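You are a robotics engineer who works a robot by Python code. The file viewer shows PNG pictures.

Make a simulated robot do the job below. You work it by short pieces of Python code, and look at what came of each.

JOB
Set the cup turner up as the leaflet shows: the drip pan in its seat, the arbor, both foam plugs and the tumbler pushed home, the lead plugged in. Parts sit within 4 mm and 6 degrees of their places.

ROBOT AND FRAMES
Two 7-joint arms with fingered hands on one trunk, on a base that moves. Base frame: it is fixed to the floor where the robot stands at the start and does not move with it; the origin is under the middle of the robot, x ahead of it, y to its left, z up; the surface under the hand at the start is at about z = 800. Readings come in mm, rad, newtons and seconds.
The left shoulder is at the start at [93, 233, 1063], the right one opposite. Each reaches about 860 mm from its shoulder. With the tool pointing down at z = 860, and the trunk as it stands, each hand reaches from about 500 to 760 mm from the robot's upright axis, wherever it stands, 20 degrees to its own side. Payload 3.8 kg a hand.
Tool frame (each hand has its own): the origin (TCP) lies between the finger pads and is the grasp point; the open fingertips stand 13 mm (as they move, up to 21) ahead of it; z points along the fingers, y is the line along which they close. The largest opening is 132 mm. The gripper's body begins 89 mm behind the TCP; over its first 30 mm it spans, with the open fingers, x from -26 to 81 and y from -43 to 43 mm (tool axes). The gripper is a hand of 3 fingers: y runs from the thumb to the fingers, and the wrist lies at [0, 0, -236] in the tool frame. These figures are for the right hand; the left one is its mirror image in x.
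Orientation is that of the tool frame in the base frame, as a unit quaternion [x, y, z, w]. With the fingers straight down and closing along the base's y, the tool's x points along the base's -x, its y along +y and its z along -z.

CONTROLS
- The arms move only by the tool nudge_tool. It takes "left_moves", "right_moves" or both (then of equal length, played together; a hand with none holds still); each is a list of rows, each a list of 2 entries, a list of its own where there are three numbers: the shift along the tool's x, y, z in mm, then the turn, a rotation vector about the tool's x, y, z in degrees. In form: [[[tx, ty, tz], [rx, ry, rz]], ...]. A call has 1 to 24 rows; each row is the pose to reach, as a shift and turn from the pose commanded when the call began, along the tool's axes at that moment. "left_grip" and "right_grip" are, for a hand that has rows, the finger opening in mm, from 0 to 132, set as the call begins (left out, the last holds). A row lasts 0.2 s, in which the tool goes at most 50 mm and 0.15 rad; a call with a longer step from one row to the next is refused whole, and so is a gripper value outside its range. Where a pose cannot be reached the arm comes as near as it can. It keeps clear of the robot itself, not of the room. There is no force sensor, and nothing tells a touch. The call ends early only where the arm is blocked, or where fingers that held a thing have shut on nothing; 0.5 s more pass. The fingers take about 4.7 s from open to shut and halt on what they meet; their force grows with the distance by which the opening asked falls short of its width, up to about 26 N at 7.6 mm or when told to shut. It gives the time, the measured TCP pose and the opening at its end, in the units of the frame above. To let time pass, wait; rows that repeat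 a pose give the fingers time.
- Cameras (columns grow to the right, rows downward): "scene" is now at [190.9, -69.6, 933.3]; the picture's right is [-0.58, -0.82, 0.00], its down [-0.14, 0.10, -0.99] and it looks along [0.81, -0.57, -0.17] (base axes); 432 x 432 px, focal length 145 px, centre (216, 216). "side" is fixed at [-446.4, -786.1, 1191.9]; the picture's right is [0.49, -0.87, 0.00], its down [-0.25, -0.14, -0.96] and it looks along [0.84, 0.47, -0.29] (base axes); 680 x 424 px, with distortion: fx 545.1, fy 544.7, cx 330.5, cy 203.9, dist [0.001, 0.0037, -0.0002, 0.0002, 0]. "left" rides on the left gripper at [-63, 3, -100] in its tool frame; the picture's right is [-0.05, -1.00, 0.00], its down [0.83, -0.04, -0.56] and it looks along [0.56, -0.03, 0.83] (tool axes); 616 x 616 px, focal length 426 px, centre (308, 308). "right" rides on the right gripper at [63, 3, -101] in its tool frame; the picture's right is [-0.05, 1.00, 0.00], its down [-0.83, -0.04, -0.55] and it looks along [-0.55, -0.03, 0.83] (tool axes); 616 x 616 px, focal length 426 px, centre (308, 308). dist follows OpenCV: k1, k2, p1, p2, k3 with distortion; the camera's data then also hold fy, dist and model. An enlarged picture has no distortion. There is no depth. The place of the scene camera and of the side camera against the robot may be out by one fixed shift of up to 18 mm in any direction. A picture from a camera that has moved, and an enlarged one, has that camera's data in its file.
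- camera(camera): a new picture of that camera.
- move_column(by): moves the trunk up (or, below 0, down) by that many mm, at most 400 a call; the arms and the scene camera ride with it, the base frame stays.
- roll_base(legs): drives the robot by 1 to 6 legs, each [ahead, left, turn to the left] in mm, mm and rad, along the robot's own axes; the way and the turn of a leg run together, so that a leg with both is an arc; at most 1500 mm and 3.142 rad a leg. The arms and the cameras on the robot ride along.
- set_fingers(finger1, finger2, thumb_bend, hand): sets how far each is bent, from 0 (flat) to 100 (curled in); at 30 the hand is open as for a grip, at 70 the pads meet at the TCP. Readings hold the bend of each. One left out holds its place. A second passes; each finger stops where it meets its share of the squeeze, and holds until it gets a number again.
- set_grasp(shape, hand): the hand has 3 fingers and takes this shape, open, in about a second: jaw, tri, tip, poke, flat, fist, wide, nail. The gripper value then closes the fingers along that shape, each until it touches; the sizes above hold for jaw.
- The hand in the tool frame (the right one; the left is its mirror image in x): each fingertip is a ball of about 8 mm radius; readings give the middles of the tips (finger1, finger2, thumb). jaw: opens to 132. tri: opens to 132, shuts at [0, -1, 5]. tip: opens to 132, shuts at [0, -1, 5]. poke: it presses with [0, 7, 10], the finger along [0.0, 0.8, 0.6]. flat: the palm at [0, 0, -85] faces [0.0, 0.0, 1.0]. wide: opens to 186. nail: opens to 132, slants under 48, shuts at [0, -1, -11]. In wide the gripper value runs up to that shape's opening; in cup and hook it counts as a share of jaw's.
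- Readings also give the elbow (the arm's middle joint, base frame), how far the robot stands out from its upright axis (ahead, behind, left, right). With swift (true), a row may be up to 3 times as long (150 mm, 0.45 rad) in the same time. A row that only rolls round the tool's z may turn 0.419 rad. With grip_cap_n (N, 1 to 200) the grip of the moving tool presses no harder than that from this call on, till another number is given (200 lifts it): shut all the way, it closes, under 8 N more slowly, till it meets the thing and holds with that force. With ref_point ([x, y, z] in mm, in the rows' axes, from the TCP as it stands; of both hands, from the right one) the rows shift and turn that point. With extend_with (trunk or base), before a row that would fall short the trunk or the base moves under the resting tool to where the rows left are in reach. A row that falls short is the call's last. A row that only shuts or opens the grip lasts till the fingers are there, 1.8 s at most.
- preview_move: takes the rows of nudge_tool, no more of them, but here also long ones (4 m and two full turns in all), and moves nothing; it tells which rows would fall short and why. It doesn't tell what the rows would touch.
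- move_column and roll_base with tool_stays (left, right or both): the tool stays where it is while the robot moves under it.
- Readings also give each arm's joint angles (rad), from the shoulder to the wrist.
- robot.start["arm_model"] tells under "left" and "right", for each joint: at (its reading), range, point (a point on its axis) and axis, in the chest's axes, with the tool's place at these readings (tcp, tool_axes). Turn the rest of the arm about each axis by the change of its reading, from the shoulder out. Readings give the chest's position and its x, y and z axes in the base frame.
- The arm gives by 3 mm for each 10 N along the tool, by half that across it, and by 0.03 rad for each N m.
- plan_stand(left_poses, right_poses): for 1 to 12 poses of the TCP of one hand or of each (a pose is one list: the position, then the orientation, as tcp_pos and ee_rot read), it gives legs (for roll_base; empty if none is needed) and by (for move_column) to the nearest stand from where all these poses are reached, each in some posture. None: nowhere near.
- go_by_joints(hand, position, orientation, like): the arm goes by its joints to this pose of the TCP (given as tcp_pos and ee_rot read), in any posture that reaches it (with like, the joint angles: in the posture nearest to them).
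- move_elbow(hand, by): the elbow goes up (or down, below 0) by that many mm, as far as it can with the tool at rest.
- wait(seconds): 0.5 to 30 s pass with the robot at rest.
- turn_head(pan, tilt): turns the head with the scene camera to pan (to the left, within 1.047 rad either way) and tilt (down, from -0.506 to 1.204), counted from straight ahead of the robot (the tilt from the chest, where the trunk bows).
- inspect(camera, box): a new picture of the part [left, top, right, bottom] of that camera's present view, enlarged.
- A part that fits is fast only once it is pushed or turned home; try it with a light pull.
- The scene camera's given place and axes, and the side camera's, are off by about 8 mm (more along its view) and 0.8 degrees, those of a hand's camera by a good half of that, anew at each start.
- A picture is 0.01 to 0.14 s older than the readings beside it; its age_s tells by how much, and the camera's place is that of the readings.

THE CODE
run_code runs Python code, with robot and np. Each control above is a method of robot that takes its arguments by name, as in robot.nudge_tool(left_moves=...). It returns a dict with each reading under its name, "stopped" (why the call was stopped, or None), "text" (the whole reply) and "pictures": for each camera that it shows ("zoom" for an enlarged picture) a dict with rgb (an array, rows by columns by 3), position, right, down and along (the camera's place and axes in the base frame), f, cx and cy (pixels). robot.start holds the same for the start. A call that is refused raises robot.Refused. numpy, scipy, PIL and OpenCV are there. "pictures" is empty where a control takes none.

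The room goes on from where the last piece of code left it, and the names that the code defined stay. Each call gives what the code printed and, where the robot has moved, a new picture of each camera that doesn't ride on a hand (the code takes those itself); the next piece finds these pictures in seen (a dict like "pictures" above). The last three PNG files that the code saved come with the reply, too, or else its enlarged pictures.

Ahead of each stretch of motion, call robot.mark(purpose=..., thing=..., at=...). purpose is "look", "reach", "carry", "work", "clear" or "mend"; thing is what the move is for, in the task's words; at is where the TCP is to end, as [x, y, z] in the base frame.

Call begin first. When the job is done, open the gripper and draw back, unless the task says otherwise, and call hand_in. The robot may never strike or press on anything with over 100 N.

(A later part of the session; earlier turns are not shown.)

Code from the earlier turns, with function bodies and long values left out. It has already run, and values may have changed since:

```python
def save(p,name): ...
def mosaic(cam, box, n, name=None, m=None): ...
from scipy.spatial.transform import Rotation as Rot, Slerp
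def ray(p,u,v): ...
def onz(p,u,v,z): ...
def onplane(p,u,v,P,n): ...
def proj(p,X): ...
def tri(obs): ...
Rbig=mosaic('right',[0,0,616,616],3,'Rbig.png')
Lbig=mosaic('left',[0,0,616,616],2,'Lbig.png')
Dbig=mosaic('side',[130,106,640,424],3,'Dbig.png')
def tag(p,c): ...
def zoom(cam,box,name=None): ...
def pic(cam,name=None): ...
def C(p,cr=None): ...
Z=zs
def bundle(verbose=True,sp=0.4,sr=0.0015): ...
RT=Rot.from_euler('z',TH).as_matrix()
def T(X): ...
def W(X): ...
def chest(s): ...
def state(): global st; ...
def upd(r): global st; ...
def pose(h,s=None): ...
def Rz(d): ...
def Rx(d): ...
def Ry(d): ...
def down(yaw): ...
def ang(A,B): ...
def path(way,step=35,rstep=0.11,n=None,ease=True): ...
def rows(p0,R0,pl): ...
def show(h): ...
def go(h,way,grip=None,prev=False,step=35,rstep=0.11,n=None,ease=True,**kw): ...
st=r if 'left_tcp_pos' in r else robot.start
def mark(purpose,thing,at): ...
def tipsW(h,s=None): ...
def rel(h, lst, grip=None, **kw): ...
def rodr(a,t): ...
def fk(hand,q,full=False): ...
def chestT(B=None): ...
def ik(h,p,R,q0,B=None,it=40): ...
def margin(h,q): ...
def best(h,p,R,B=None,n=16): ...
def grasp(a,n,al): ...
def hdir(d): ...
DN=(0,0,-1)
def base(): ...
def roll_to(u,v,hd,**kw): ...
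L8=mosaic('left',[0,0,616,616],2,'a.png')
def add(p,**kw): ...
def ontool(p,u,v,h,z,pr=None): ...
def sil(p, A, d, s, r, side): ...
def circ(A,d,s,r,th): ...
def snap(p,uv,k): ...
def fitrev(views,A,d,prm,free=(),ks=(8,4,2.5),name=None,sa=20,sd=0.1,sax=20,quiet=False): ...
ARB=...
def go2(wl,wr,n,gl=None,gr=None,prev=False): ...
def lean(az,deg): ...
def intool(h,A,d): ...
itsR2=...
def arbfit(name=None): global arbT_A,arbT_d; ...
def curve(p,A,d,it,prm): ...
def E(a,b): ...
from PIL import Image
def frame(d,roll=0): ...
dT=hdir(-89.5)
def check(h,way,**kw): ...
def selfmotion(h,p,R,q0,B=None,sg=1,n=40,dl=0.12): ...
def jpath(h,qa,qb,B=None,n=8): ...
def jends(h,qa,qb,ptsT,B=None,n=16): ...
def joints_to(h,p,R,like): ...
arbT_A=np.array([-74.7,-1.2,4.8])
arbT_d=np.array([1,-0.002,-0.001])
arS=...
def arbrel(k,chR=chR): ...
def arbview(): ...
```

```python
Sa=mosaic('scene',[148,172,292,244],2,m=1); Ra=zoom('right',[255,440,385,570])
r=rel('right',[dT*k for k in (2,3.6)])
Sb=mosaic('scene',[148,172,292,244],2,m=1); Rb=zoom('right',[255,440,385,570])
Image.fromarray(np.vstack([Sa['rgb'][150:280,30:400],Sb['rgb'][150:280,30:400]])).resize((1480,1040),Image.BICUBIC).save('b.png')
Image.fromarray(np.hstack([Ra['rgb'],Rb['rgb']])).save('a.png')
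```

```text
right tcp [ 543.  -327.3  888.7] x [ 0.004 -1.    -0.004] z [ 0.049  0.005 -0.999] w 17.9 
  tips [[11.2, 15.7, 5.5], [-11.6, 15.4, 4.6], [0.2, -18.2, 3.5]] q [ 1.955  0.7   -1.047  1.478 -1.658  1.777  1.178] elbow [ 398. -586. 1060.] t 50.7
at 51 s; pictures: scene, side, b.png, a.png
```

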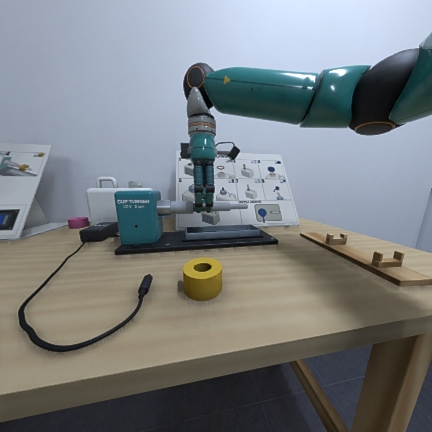

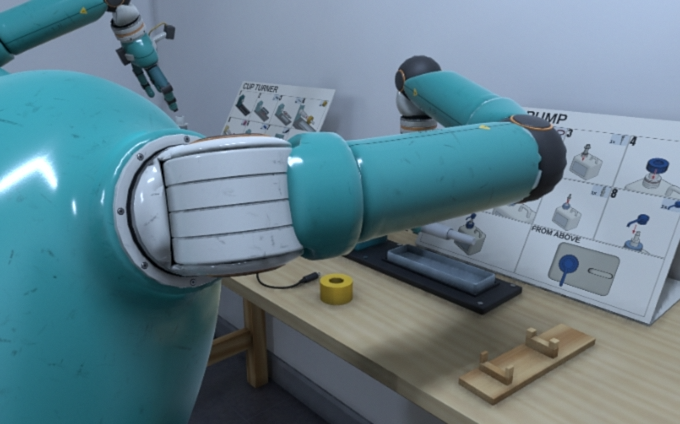

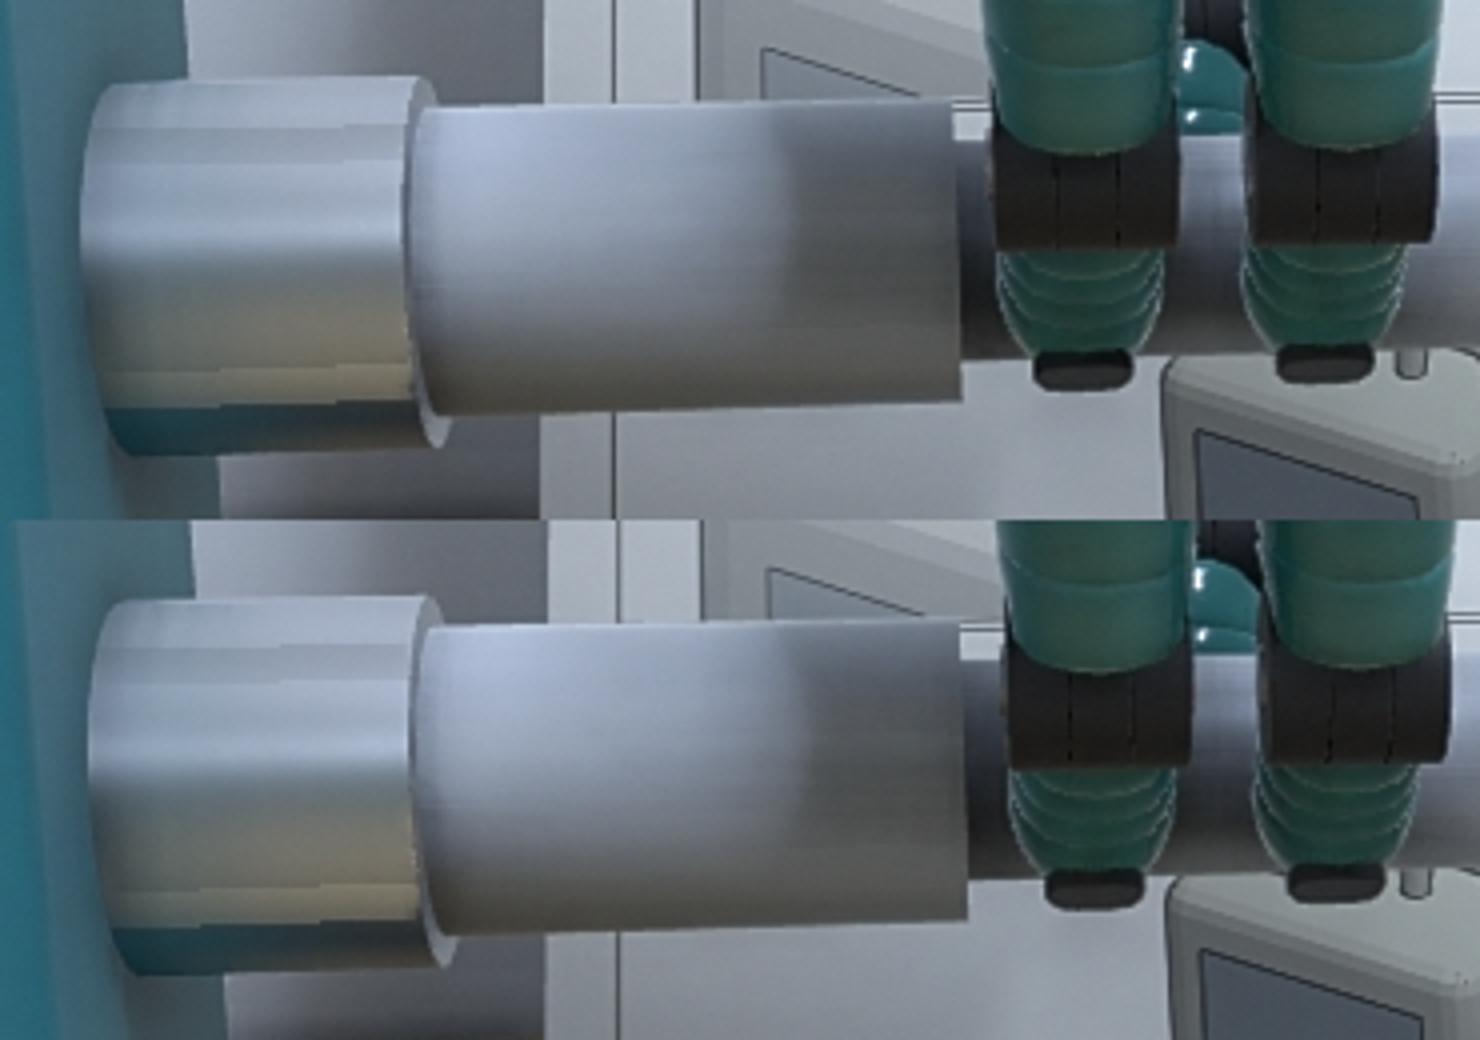

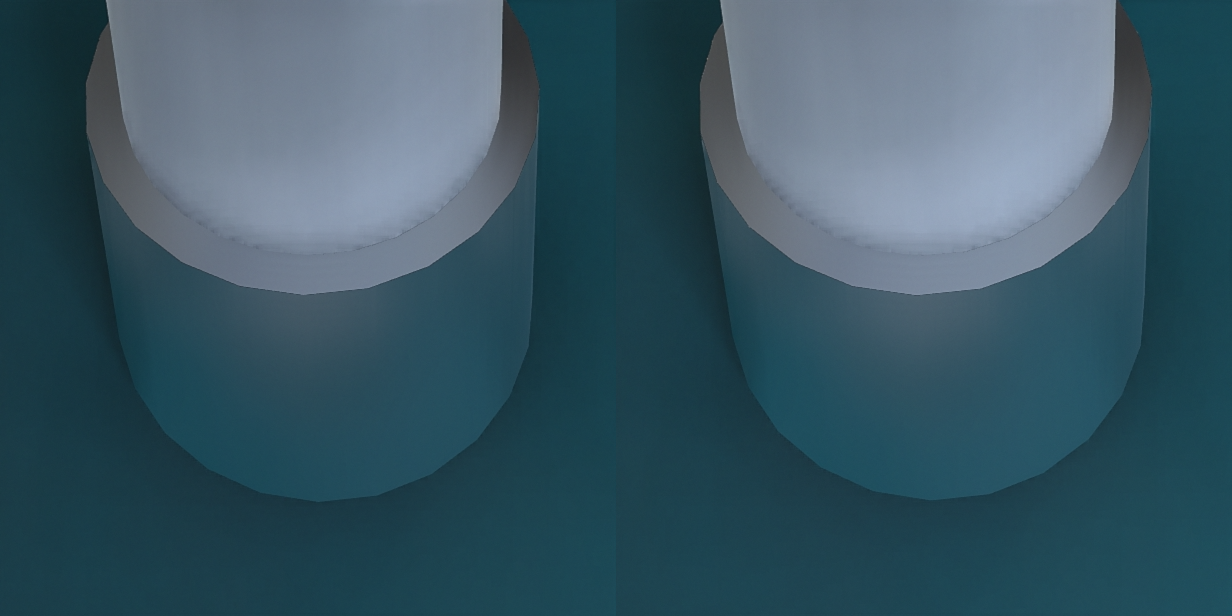

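```python
UP=np.array([0,0,1.])
YE=dict(r=25.5,rh=11.4,h=28.,rt=25)
def cyl(h,s0=3): return [('s',s0,h-3,'r',1),('s',s0,h-3,'r',-1)]
def crop(p,X,k):
    u,v=proj(C(p),W(X)); l=max(0,int(u-k)); t=max(0,int(v-k)); q={a:b for a,b in p.items() if a!='sm'}
    q.update(rgb=p['rgb'][t:int(v+k),l:int(u+k)].copy(),cx=p['cx']-l,cy=p['cy']-t); return q
X=np.array([371,-313.3,828.5])
yA,yd,YE=fitrev([(crop(L8,X,150),cyl(28)+[('c',0,'rt',0,345)]),(crop(Z['s2_yel'],X,220),cyl(28)+[('c',0,'rt',0,345),('c','h','r',110,250)]),(crop(Rbig,X,150),[('c',0,'rt',0,345)]),(crop(Dbig,X,130),cyl(28)+[('c','h','r',70,200)])],X,DN,YE,free=['r','rt','h'],sd=1e-4,ks=(8,4,2.5),name='y.png')
X=np.array([745,85,828.5]); PK=dict(YE)
pA,pd,PK=fitrev([(crop(Z['r_pink'],X,220),cyl(28)+[('c',0,'rt',0,345),('c','h','r',80,210)]),(crop(Z['s2_pink'],X,130),cyl(28)+[('c',0,'rt',0,345),('c','h','r',80,210)])],X,DN,PK,free=['r','rt','h'],sd=1e-4,ks=(14,8,4,2.5),name='p.png')
X=np.array([445.8,73.5,954.5]); TU=dict(r=28.,rt=26.,h=155.)
tA,td,TU=fitrev([(crop(Lbig,X,330),cyl(150,10)+[('c',0,'rt',0,345)]),(crop(Z['s1_right'],X-[0,0,75],380),cyl(150,10)+[('c','h','r',100,230)]),(Z['s_tumbler'],cyl(150,10)+[('c','h','r',80,210)]),(crop(Dbig,X-[0,0,75],180),cyl(150,10))],X,DN,TU,free=['r','rt','h'],sd=1e-4,ks=(10,5,2.5),name='t.png')
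```

```text
A [ 371.12 -313.53  828.26] d [ 0. -0. -1.] yaw -6.97 pitch -90.00 {'r': 25.39, 'rt': 25.42, 'h': 29.22}
 res [(13, 1.5), (12, 1.0), (24, 1.0), (14, 0.2), (14, 0.2), (24, 0.5), (17, 0.6), (20, 0.6), (14, 0.1), (14, 0.0), (24, 0.3)]
A [744.49  84.37 828.  ] d [ 0.  0. -1.] yaw 43.93 pitch -90.00 {'r': 25.42, 'rt': 25.46, 'h': 29.5}
 res [(12, 0.0), (14, 0.3), (24, 0.3), (24, 0.3), (14, 0.0), (14, 0.5), (24, 0.5), (24, 0.3)]
A [445.77  73.67 955.71] d [ 0. -0. -1.] yaw -42.24 pitch -90.00 {'r': 29.2, 'rt': 26.82, 'h': 156.91}
 res [(13, 1.1), (13, 0.3), (18, 0.3), (14, 1.0), (14, 0.6), (5, 0.6), (12, 1.5), (14, 0.4), (18, 0.3), (14, 0.6), (10, 1.1)]
at 51 s; pictures: y.png, p.png
```

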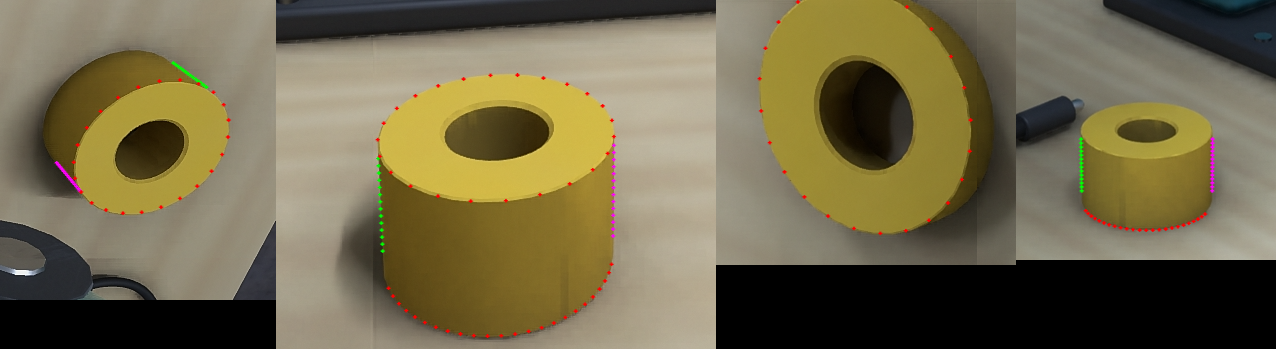

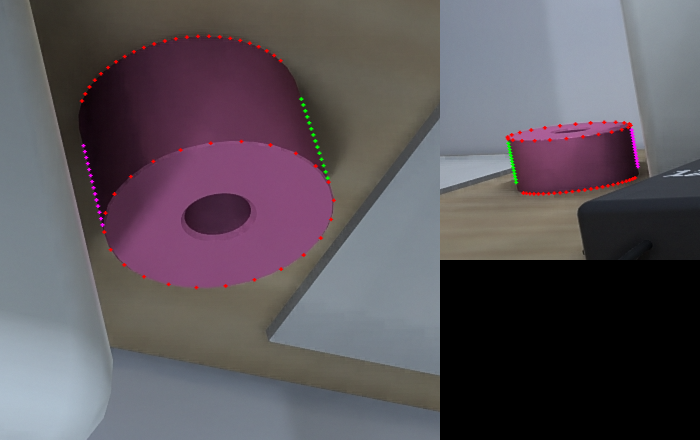

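```python
AL=33
Ry_=grasp(DN,hdir(-45),AL); Gy=np.array([371.1,-313.5,816.5]); py=Gy-4.6*Ry_[:,2]
pt,Rt=pose('right')
way=[(pt+[0,0,45],Rt),((440,-322,915),grasp(DN,hdir(-62),20)),(py+[4,-4,42],Ry_)]
if check('right',way,step=28,rstep=0.1):
    mark('reach','yellow foam plug',py)
    pl=[(pt+[0,1,0],Rt),(pt+[0,1,0],Rt),(pt+[0,1,2],Rt)]+path([(pt+[0,1,2],Rt)]+way,step=28,rstep=0.1)
    mark('clear','arbor',way[-1][0])
    r=upd(robot.nudge_tool(right_moves=rows(pt,Rt,pl),right_grip=68)); show('right')
    R7=mosaic('right',[0,0,616,616],2,'a.png'); R7['vid']='R7'
    Z['s5']=mosaic('scene',[148,172,292,316],2,'b.png'); Z['s5']['vid']='S2'
```

```text
13 rows: every row is in reach
right tcp [ 377.9 -318.9  864. ] x [ 0.592 -0.593 -0.546] z [-0.392  0.38  -0.838] w 67.7 
  tips [[11.7, 41.7, 5.2], [-12.1, 42.1, 3.6], [0.4, -42.5, 4.4]] q [ 1.644  0.925 -0.913  1.901 -1.19   1.513  0.539] elbow [ 358. -679.  999.] t 54.5
at 54 s; pictures: scene, side, a.png, b.png
```

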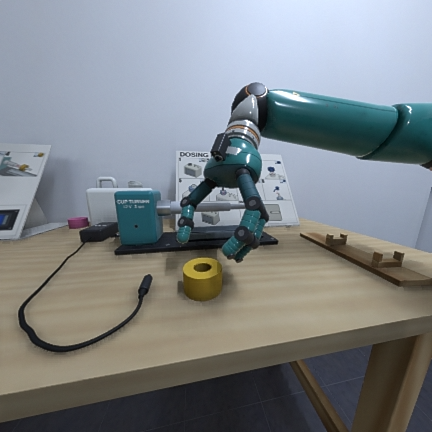

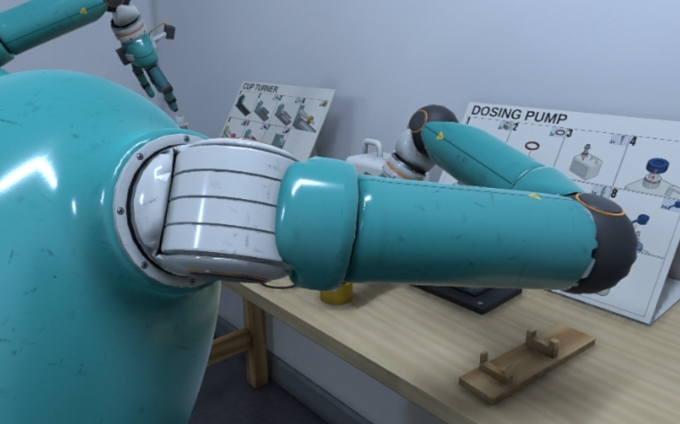

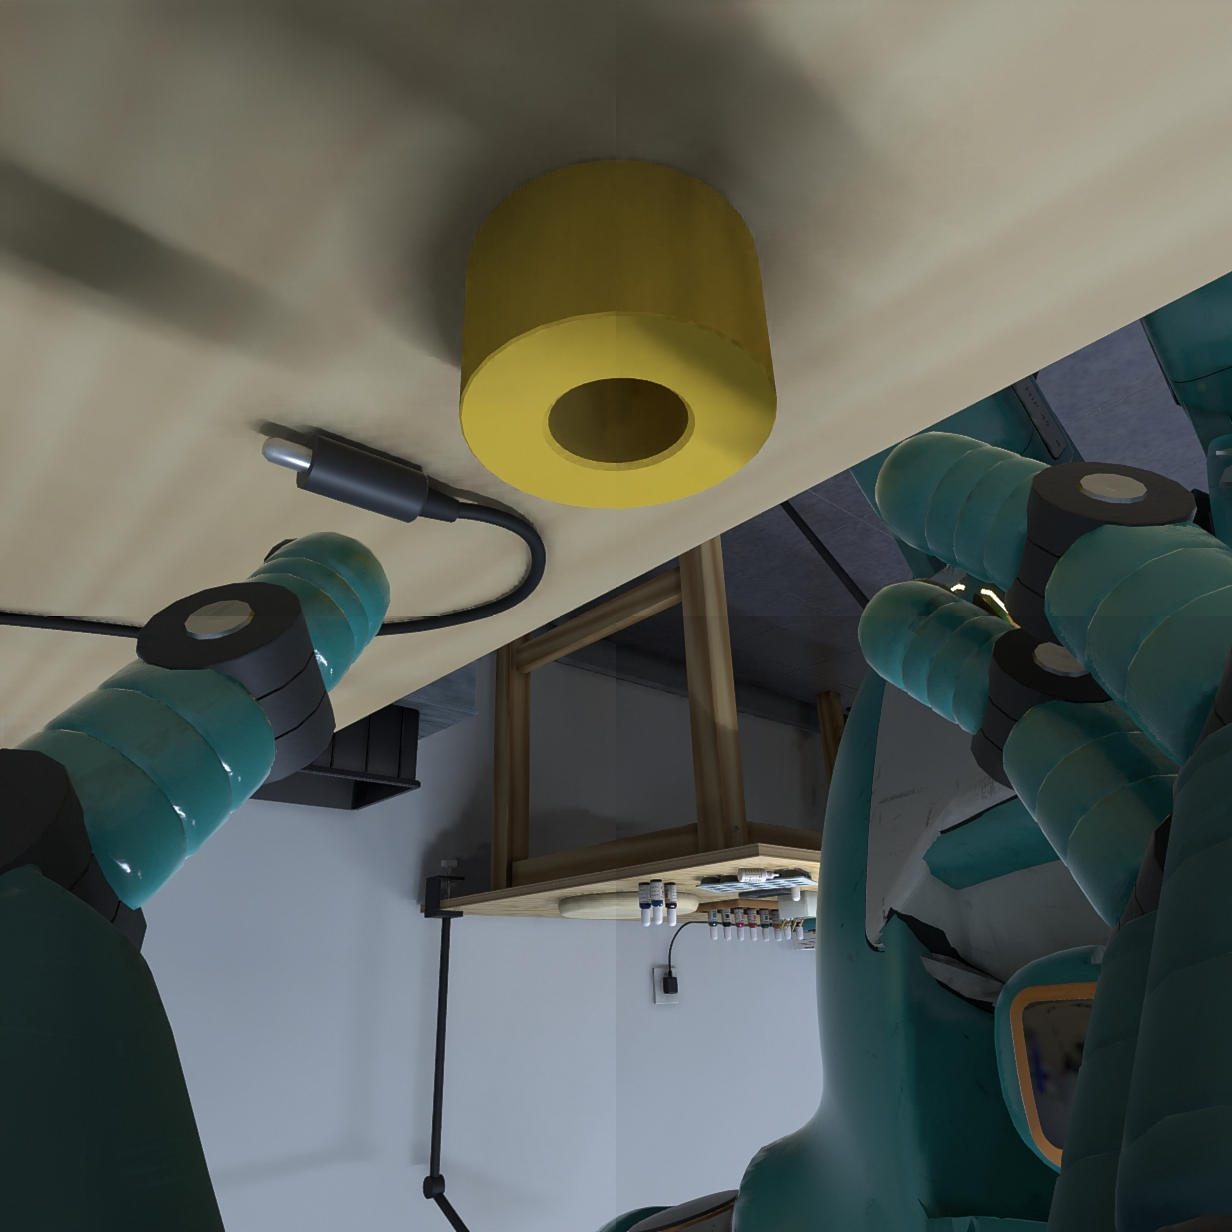

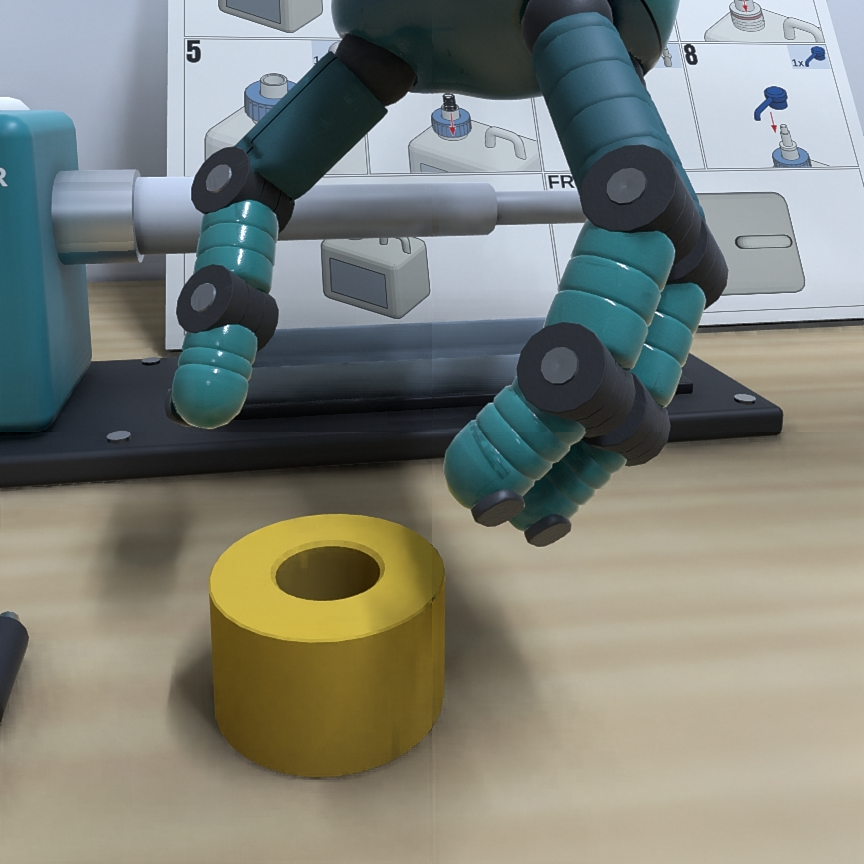

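```python
CT_p=np.array([62.6,2.8,-100.6]); CT_R=Rot.from_matrix(np.array([[-0.0522,0.9987,-0.0004],[-0.8305,-0.0435,-0.5552],[-0.5544,-0.0287,0.8317]]).T).as_matrix()
def H(p):
    pt,Rt=pose('right'); q={a:b for a,b in p.items() if a!='vid'}; M=RT@Rt@CT_R
    q.update(position=W(pt+Rt@CT_p),right=M[:,0],down=M[:,1],along=M[:,2]); return q
pt,Rt=pose('right'); print('cam in tool',(T(R7['position'])-pt)@Rt, T(R7['along'])@Rt,T(R7['right'])@Rt)
YE=dict(r=25.4,rt=25.0,h=29.3,rh=11.4)
yR=[('s',3,27,'r',1),('s',3,27,'r',-1),('c',0.3,'rt',0,345),('c','h','r',-30,120)]
A1,d1,_=fitrev([(H(R7),yR)],yA+[0,0,.4],DN,YE,sd=1e-4,ks=(20,10,5,3))
A2,d2,pr=fitrev([(Z['s5'],yR[:3]+[('c','h','r',110,250),('c',1,'rh',-70,70)])],yA+[0,0,.4],DN,YE,free=['rh'],sd=1e-4,ks=(8,5,3))
tw=np.array(tipsW('right')); print(T(tw))
print(proj(C(H(R7)),tw),proj(C(Z['s5']),tw))
print('thumb',T(tri([(C(R7),335,587),(C(Z['s5']),210,390)])[0]),'f2',T(tri([(C(R7),905,630),(C(Z['s5']),492,465)])[0]))
A3,d3,_=fitrev([(R7,yR)],yA+[0,0,.4],DN,YE,sd=1e-4,ks=(20,10,5,3))
```

```text
cam in tool [  61.813    4.214 -100.137] [-0.554 -0.031  0.832] [-0.052  0.999  0.003]
A [ 372.07 -313.38  830.87] d [-0.  0. -1.] yaw 159.50 pitch -90.00 {}
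 res [(14, 0.5), (14, 0.5), (19, 0.9), (24, 0.6)]
A [ 370.71 -313.55  828.52] d [ 0. -0. -1.] yaw -20.44 pitch -90.00 {'rh': 11.69}
 res [(14, 0.3), (14, 0.3), (24, 1.5), (23, 0.3), (24, 0.3)]
[[ 353.375 -353.491  853.564]
 [ 339.636 -340.263  867.897]
 [ 406.331 -287.348  859.783]]
[[931.989 484.664]
 [913.81  638.277]
 [325.589 587.759]] [[532.649 484.377]
 [485.785 447.814]
 [209.763 385.446]]
thumb [ 403.621 -287.603  859.454] f2 [ 337.699 -340.047  865.794]
A [ 370.74 -313.51  830.85] d [-0.  0. -1.] yaw 149.43 pitch -90.00 {}
 res [(14, 0.3), (14, 0.4), (19, 0.9), (24, 0.6)]
at 54 s; pictures: none, as the robot has not moved
```

```python
mark('reach','yellow foam plug',py)
dv=np.array([-4.3,3.9,-41.5])
r=rel('right',[dv*k for k in (.25,.6,.88,1)],grip=60)
R8=zoom('right',[100,120,520,540],'a.png')
Z['s6']=zoom('scene',[155,220,255,320],'b.png'); Z['s6']['vid']='S2'
A1,d1,_=fitrev([(H(R8),yR)],yA+[0,0,1.5],DN,YE,sd=1e-4,ks=(20,10,5,3))
pt,Rt=pose('right'); print('tips rel plug top centre',T(np.array(tipsW('right')))-A1); print(intool('right',A1-[0,0,12.2],d1))
```

```text
right tcp [ 371.7 -316.3  820.7] x [ 0.592 -0.593 -0.546] z [-0.392  0.38  -0.838] w 59.4 
  tips [[11.7, 37.0, 4.8], [-12.5, 37.7, 5.1], [0.2, -38.9, 4.1]] q [ 1.576  0.902 -0.956  1.908 -1.269  1.461  0.511] elbow [ 354. -680.  977.] t 55.6
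A [ 370.6  -314.69  829.02] d [-0.  0. -1.] yaw 158.29 pitch -90.00 {}
 res [(14, 0.1), (14, 0.2), (21, 2.7), (24, 0.2)]
tips rel plug top centre [[-19.948 -32.998 -18.461]
 [-34.878 -19.023  -5.499]
 [ 27.003  27.413 -12.155]]
(array([ 0.51 , -0.423,  4.289]), array([ 0.546, -0.007,  0.838]))
at 56 s; pictures: scene, side, a.png, b.png
```

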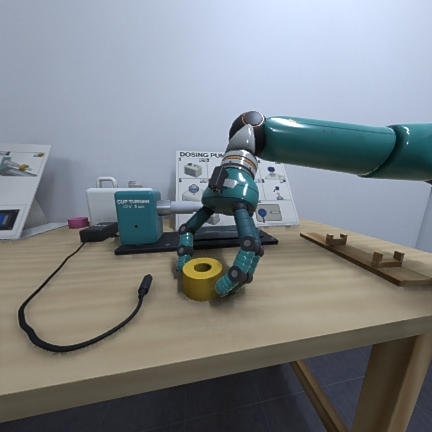

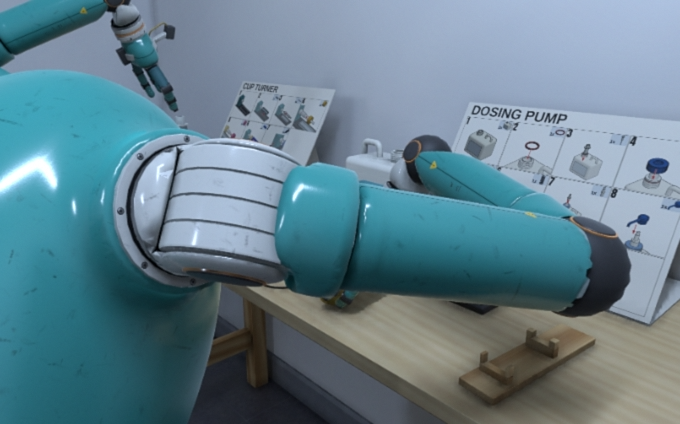

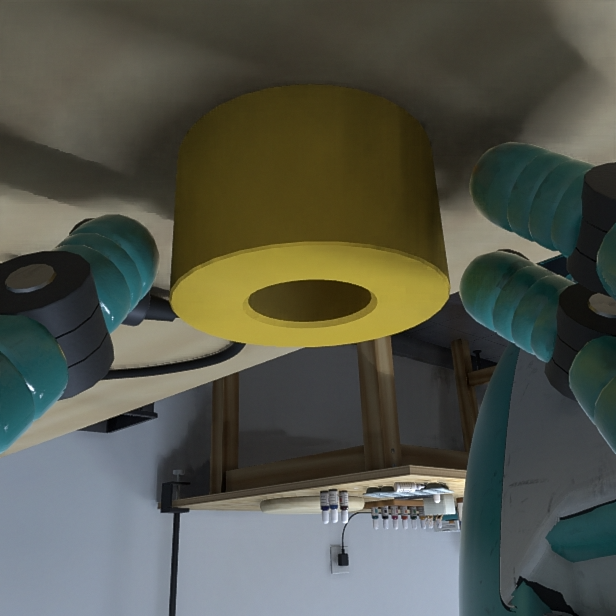

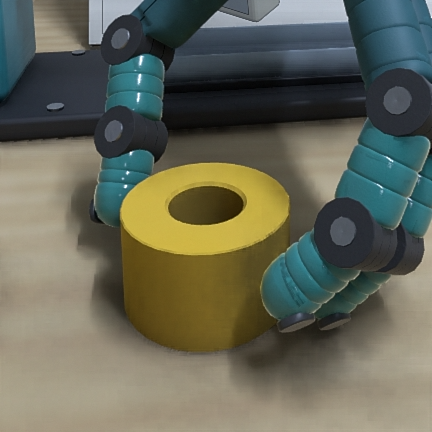

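```python
r=rel('right',[(0.2,0.2,-0.8)]*6,grip=42.5)
def circ(A,d,s,r,th,c=None):
    if c is not None: e1=(c-A)-((c-A)@d)*d
    else:
        e1=np.array([0,0,1.])-d[2]*d
        if np.linalg.norm(e1)<0.3: e1=np.array([1.,0,0])-d[0]*d
    e1=e1/np.linalg.norm(e1); e2=np.cross(d,e1); th=np.radians(th)
    return A+s*d+r*(np.outer(np.cos(th),e1)+np.outer(np.sin(th),e2))
_curve=curve
def curve(p,A,d,it,prm):
    g=lambda x: prm[x] if isinstance(x,str) else x
    if it[0]=='k': return circ(A,d,g(it[1]),g(it[2]),np.linspace(it[3],it[4],24),T(p['position']))
    return _curve(p,A,d,it,prm)
# plug: s=0 back face, s=30 leading face; 'k' arcs are counted from the side facing the camera
plR=[('s',3,27,25.4,1),('s',3,27,25.4,-1),('k',0,24.8,115,245),('k',29.3,25.4,-70,70),('k',0,24.8,-70,70)]
plT_A,plT_d=intool('right',A1,d1)
def plugfit(name=None,extra=[]):
    global plT_A,plT_d
    p=zoom('right',[160,130,460,430]); pt,Rt=pose('right')
    A,d,_=fitrev([(H(p),plR+extra)],pt+Rt@plT_A,Rt@plT_d,YE,ks=(24,12,5,3),name=name)
    plT_A,plT_d=intool('right',A,d); print('in tool',plT_A+12.2*plT_d,plT_d,'alpha',np.degrees(np.arctan2(plT_d[0],plT_d[2])).round(1)); return p
p=plugfit('a.png')
if st['right_gripper_width']>43.5:
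    mark('carry','yellow foam plug',(544,-325,886))
    r=rel('right',[(0,0,3),(0,0,10),(0,0,19),(0,0,30)])
    p=plugfit('b.png')
Z['s6']=zoom('scene',[155,200,255,300],'c.png'); Z['s6']['vid']='S2'
```

```text
right tcp [ 372.2 -314.8  821.4] x [ 0.592 -0.593 -0.546] z [-0.392  0.38  -0.838] w 44.5 
  tips [[11.4, 30.1, 4.9], [-11.9, 29.9, 4.2], [0.0, -31.6, 3.0]] q [ 1.576  0.901 -0.956  1.904 -1.271  1.461  0.51 ] elbow [ 354. -680.  977.] t 57.9
A [ 370.71 -314.36  831.14] d [-0.031  0.03  -0.999] yaw 136.09 pitch -87.51 {}
 res [(12, 0.3), (14, 0.4), (24, 0.5), (24, 0.4), (22, 0.7)]
in tool [-0.277  0.7    3.115] [ 0.509 -0.007  0.861] alpha 30.6
right tcp [ 372.7 -315.9  852.2] x [ 0.591 -0.595 -0.546] z [-0.391  0.38  -0.838] w 43.6 
  tips [[11.3, 31.4, 5.6], [-11.9, 29.9, 4.2], [0.0, -31.6, 3.0]] q [ 1.623  0.913 -0.923  1.915 -1.218  1.494  0.546] elbow [ 360. -678.  992.] t 59.4
A [ 371.29 -315.55  861.99] d [-0.026  0.025 -0.999] yaw 136.36 pitch -87.94 {}
 res [(8, 0.8), (14, 0.8), (24, 0.2), (24, 0.4), (22, 0.3)]
in tool [-0.13   0.721  2.952] [ 0.515 -0.007  0.857] alpha 31.0
at 59 s; pictures: scene, side, a.png, b.png, c.png
```

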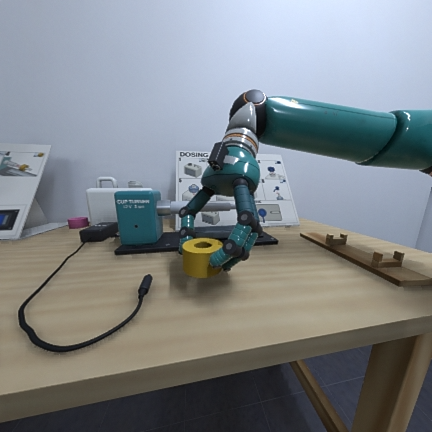

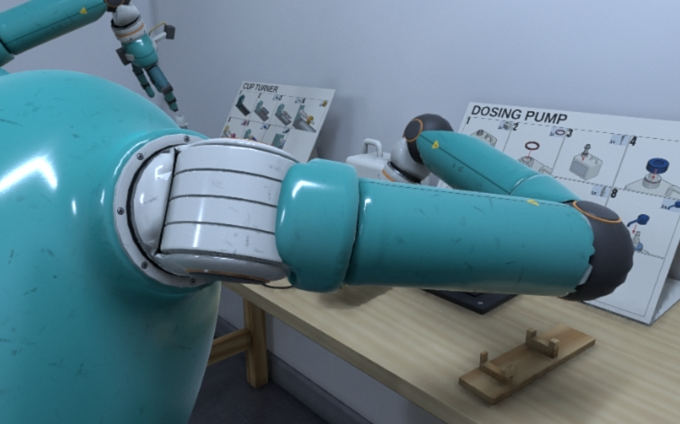

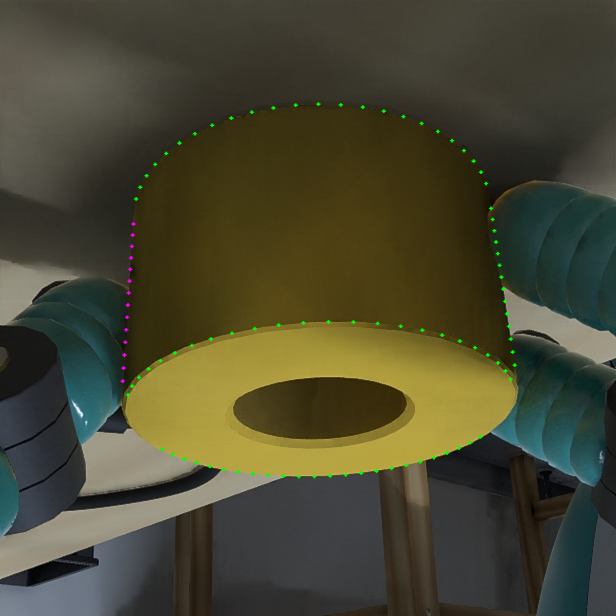

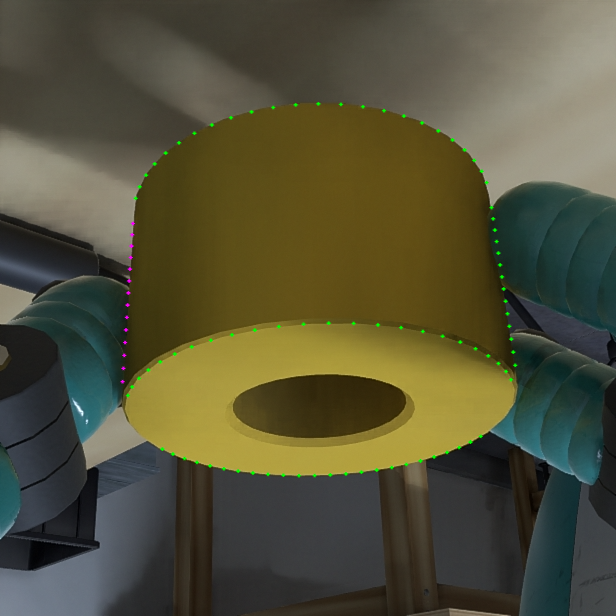

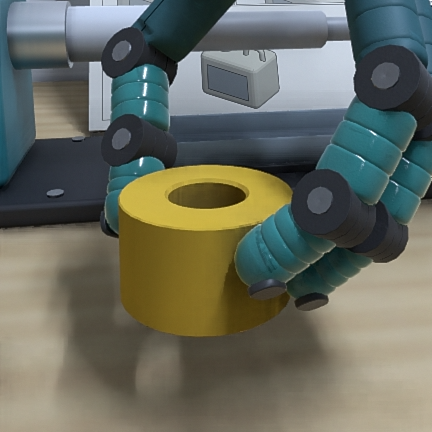

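```python
plR=[('s',3,27,25.4,1),('s',3,27,25.4,-1),('k',0,24.8,115,245),('k',29.4,25.4,-70,70)]
hole=[('k',0,12.7,-60,60),('k',1,11.7,120,240)]
p=plugfit(None,hole)
def align(a,b):
    a=a/np.linalg.norm(a); b=b/np.linalg.norm(b); v=np.cross(a,b); s=np.linalg.norm(v)
    return np.eye(3) if s<1e-9 else rodr(v/s,np.arctan2(s,a@b))
def swing(R0,R1,f,turns=0):
    A=align(R0[:,2],R1[:,2]); roll=Rot.from_matrix((A@R0).T@R1).as_rotvec()[2]+2*np.pi*turns
    return Rot.from_rotvec(f*Rot.from_matrix(A).as_rotvec()).as_matrix()@R0@Rz(np.degrees(roll*f))
SOCK=np.array([543.2,-252.7,884.05])
def target(tA,td,s,beta=0):
    # pose that puts the part's back face centre at s along the arbor
    al=np.degrees(np.arctan2(td[0],td[2])); R=grasp(-dT,rodr(dT,np.radians(beta))@UP,al); R=align(R@td,-dT)@R
    return SOCK+s*dT-R@tA,R
pt,Rt=pose('right'); pf,Rf=target(plT_A,plT_d,185+30+14)
way=[((420,-420,905),swing(Rt,Rf,.36)),((505,-505,900),swing(Rt,Rf,.75)),(pf+18*dT,swing(Rt,Rf,.98)),(pf,Rf)]
ok=check('right',way+[target(plT_A,plT_d,76)],step=30,rstep=0.125)
if ok:
    r=go('right',way,step=30,rstep=0.125)
    R9=mosaic('right',[0,0,616,616],2,'a.png'); R9['vid']='R9'
    Z['s7']=mosaic('scene',[148,150,364,294],3,'b.png',m=2); Z['s7']['vid']='S2'
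```

```text
A [ 371.15 -315.4   862.06] d [-0.021  0.019 -1.   ] yaw 137.84 pitch -88.38 {}
 res [(8, 0.7), (14, 0.5), (24, 0.3), (24, 1.0), (23, 0.4), (24, 1.9)]
in tool [-0.255  0.723  2.965] [ 0.522 -0.006  0.853] alpha 31.4
29 rows: every row is in reach
right tcp [ 543.  -469.8  885. ] x [0.    0.519 0.855] z [ 0.007  0.855 -0.519] w 44.5 
  tips [[11.3, 31.4, 5.6], [-11.9, 29.9, 4.2], [0.0, -31.6, 3.0]] q [ 1.114  0.976 -0.171  1.499 -1.196  1.492 -2.63 ] elbow [ 269. -744.  907.] t 64.5
at 64 s; pictures: scene, side, a.png, b.png
```

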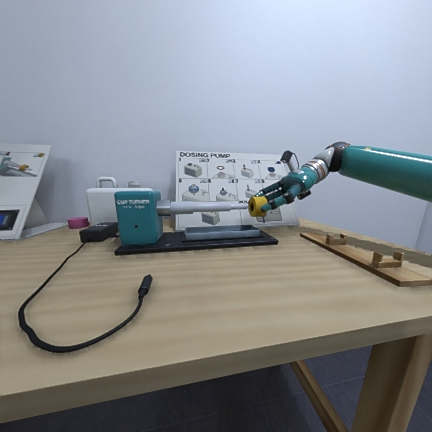

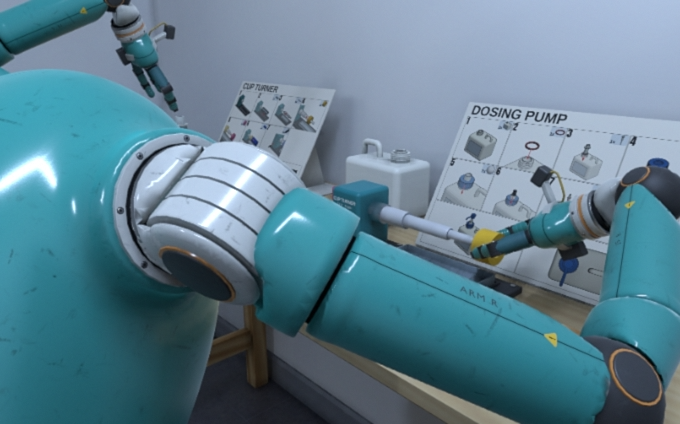

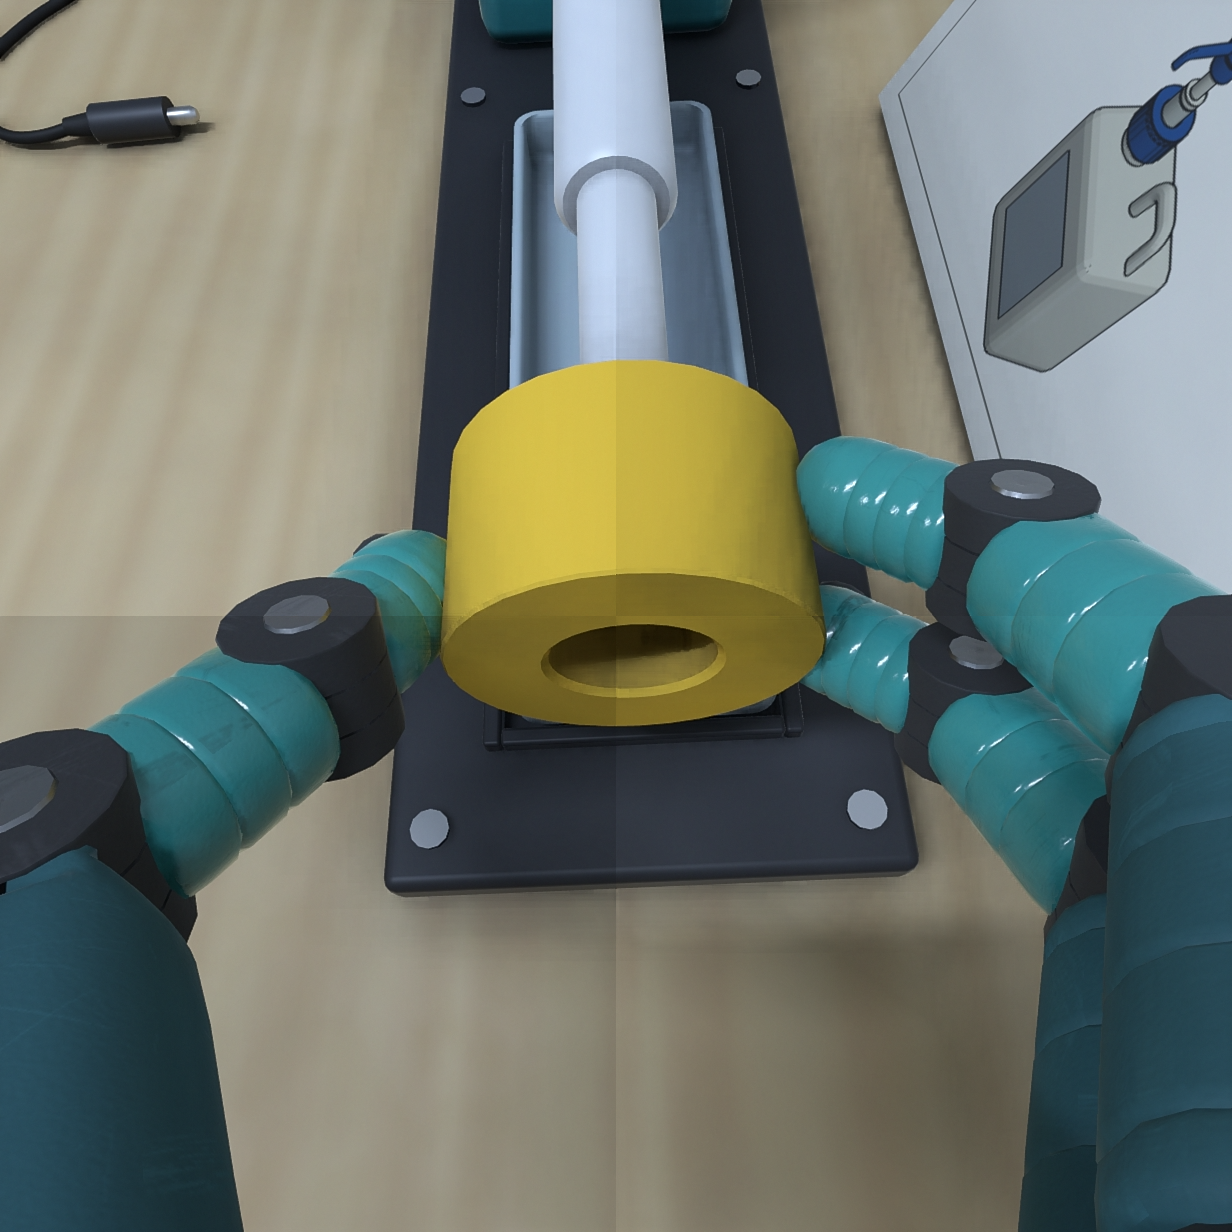

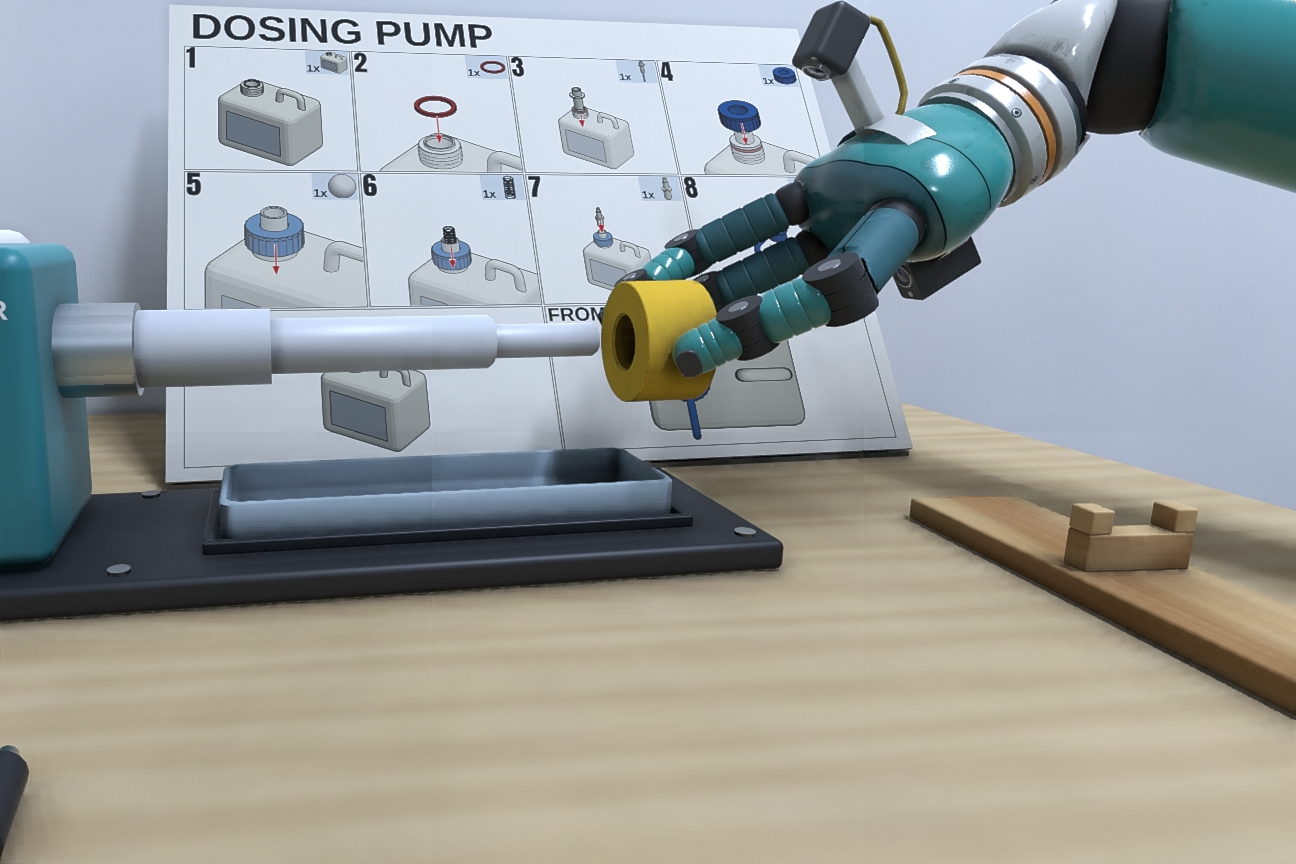

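```python
add(R9,scFL=(473,95),scBL=(748.5,77),scFR=(429.5,828.5),scBR=(867.5,809),tip=(199,115),dlBL=(898,93))
r=upd(robot.move_elbow(hand='right',by=70)); show('right')
plS=[('s',4,27,25.4,1),('s',4,27,25.4,-1),('k',30,24.8,115,245),('k',30,12.7,-60,60),('k',29,11.7,120,240)]
def relfit(tA,td,itsH,itsS,arbH,arbS,L,boxH=[140,0,480,340],boxP=[160,130,460,430],boxS=[148,172,292,244],nS=2):
    Ra=H(zoom('right',boxH)); Rp=H(zoom('right',boxP)); S=mosaic('scene',boxS,nS,m=1); S['vid']=SV
    pt,Rt=pose('right')
    Ah,dh,_=fitrev([(Ra,arbH)],SOCK,dT,ARB,ks=(14,7,3),sd=.003,sax=.01,quiet=True)
    As,ds,_=fitrev([(S,arbS)],SOCK,dT,ARB,ks=(6,3),sd=.002,sa=.3,sax=.01,quiet=True)
    A,d,_=fitrev([(Rp,itsH)],pt+Rt@tA,Rt@td,YE,ks=(16,8,4,3),quiet=True,name='h.png'); tA,td=intool('right',A,d)
    s=(A-SOCK)@dT-L; sm=np.mean([(i[1]+i[2])/2 for i in arbH])
    eh=A+L*d-(Ah+sm*dh+(s-sm)*dT); sh=SOCK+sm*dT-(Ah+sm*dh)
    A2,d2,_=fitrev([(S,itsS)],A+sh,d,YE,ks=(7,4,2.5),sd=.01,sa=.6,quiet=True,name='s.png')
    o=T(C(S)['position']); F=A2+L*d2; ax=As+s*ds; ax=o+(ax-o)*((SOCK+s*dT)[0]-o[0])/(ax[0]-o[0]); F=o+(F-o)*(ax[0]+eh[0]-o[0])/(F[0]-o[0])
    f=lambda v:(round(float(np.degrees(np.arctan2(v[1],v[0]))),2),round(float(np.degrees(np.arcsin(v[2]))),2))
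    print('lead face s: hand %.1f scene %.1f | du %.2f dz hand %.2f dz scene %.2f'%(s,(F-SOCK)@dT,eh[0],eh[2],(F-ax)[2]))
    print('yaw,pitch: arbor hand',f(-dh),'scene',f(-ds),'part hand',f(d),'scene',f(d2),'| in tool',tA.round(2),td)
    a=np.array(Image.open('h.png')); b=np.array(Image.open('s.png')); Hh=max(len(a),len(b))
    Image.fromarray(np.hstack([np.pad(i,((0,Hh-len(i)),(0,0),(0,0))) for i in(a,b)])).save('fit.png')
    import os; os.remove('h.png'); os.remove('s.png')
    return tA,td
SV='S2'
def S_(a,b,r): return [('s',a,b,r,1),('s',a,b,r,-1)]
plT_A,plT_d=relfit(plT_A,plT_d,plR+hole,plS,S_(85,133,11)+S_(147,175,7),S_(4,46,15)+S_(55,133,11)+S_(146,180,7),30)
```

```text
right tcp [ 543.3 -469.8  885.3] x [0.    0.518 0.856] z [ 0.005  0.856 -0.518] w 44.5 
  tips [[11.3, 31.4, 5.6], [-11.9, 29.9, 4.2], [0.0, -31.6, 3.0]] q [ 1.236  1.216 -0.555  1.504 -0.888  1.251 -2.77 ] elbow [ 264. -779.  977.] t 65.5
lead face s: hand 197.3 scene 197.2 | du -0.52 dz hand -0.69 dz scene -0.98
yaw,pitch: arbor hand (90.44, 0.01) scene (90.5, -0.03) part hand (90.46, -0.37) scene (89.65, -0.74) | in tool [-6.33  1.14 -8.05] [ 0.512 -0.013  0.859]
at 66 s; pictures: scene, side, fit.png
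```

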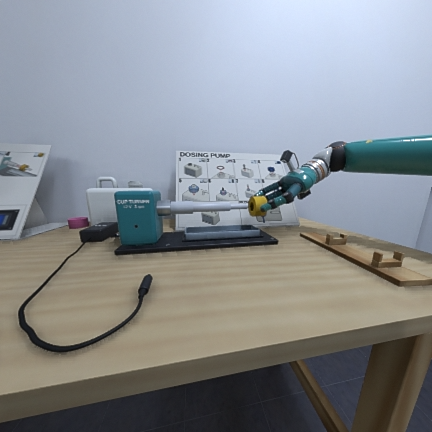

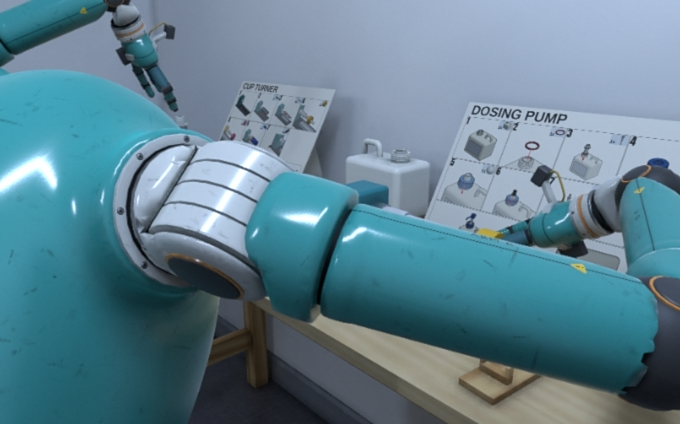

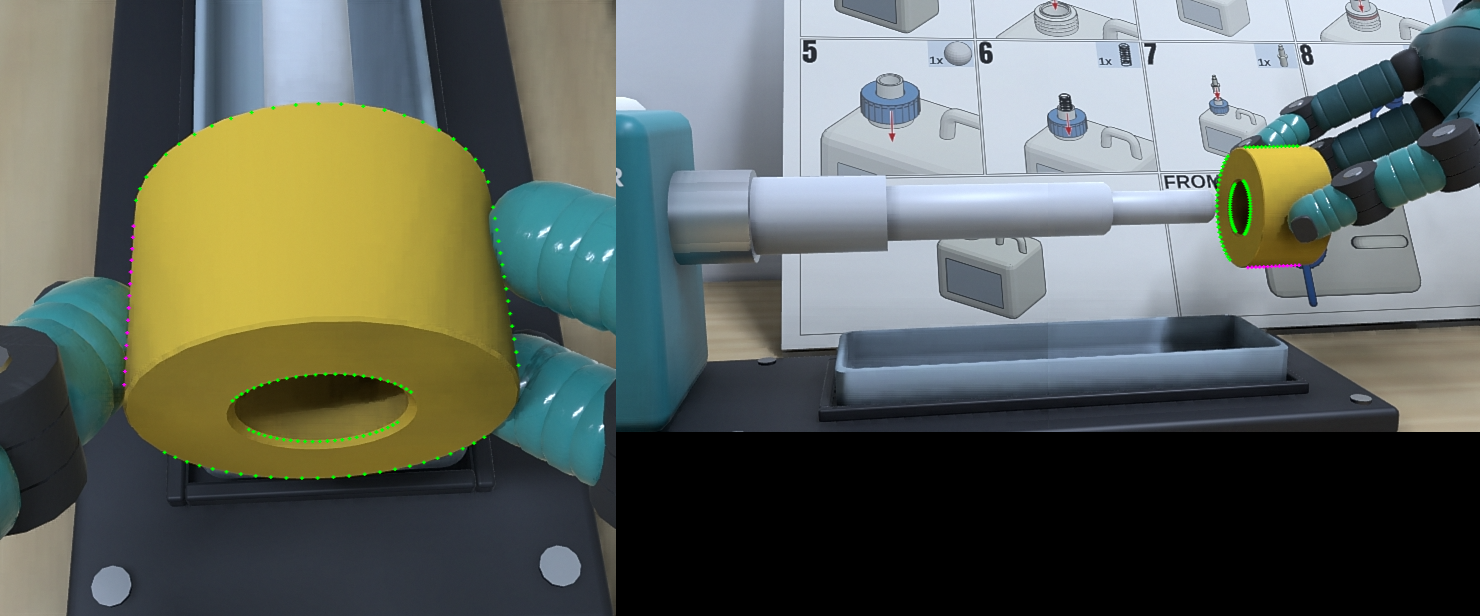

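```python
mark('work','yellow foam plug',target(plT_A,plT_d,80)[0])
c=np.array([0.5,0,0.8])
r=rel('right',[(-dT*k+c,(0.5,0,0)) for k in (6,18,32,45,52)])
plT_A,plT_d=relfit(plT_A,plT_d,plR+hole[:1],plS,S_(56,120,11),S_(4,46,15)+S_(55,125,11),30)
```

```text
right tcp [ 543.9 -417.9  885.7] x [0.001 0.512 0.859] z [ 0.005  0.859 -0.512] w 44.5 
  tips [[11.3, 31.4, 5.6], [-11.9, 29.9, 4.2], [0.0, -31.6, 3.0]] q [ 1.281  1.147 -0.593  1.571 -0.962  1.169 -2.665] elbow [ 283. -764.  965.] t 66.8
lead face s: hand 145.4 scene 145.1 | du -0.20 dz hand 0.10 dz scene -0.13
yaw,pitch: arbor hand (90.36, -0.0) scene (90.5, -0.01) part hand (90.38, 0.03) scene (91.46, -0.07) | in tool [-6.35  1.13 -8.04] [ 0.513 -0.011  0.859]
at 67 s; pictures: scene, side, fit.png
```

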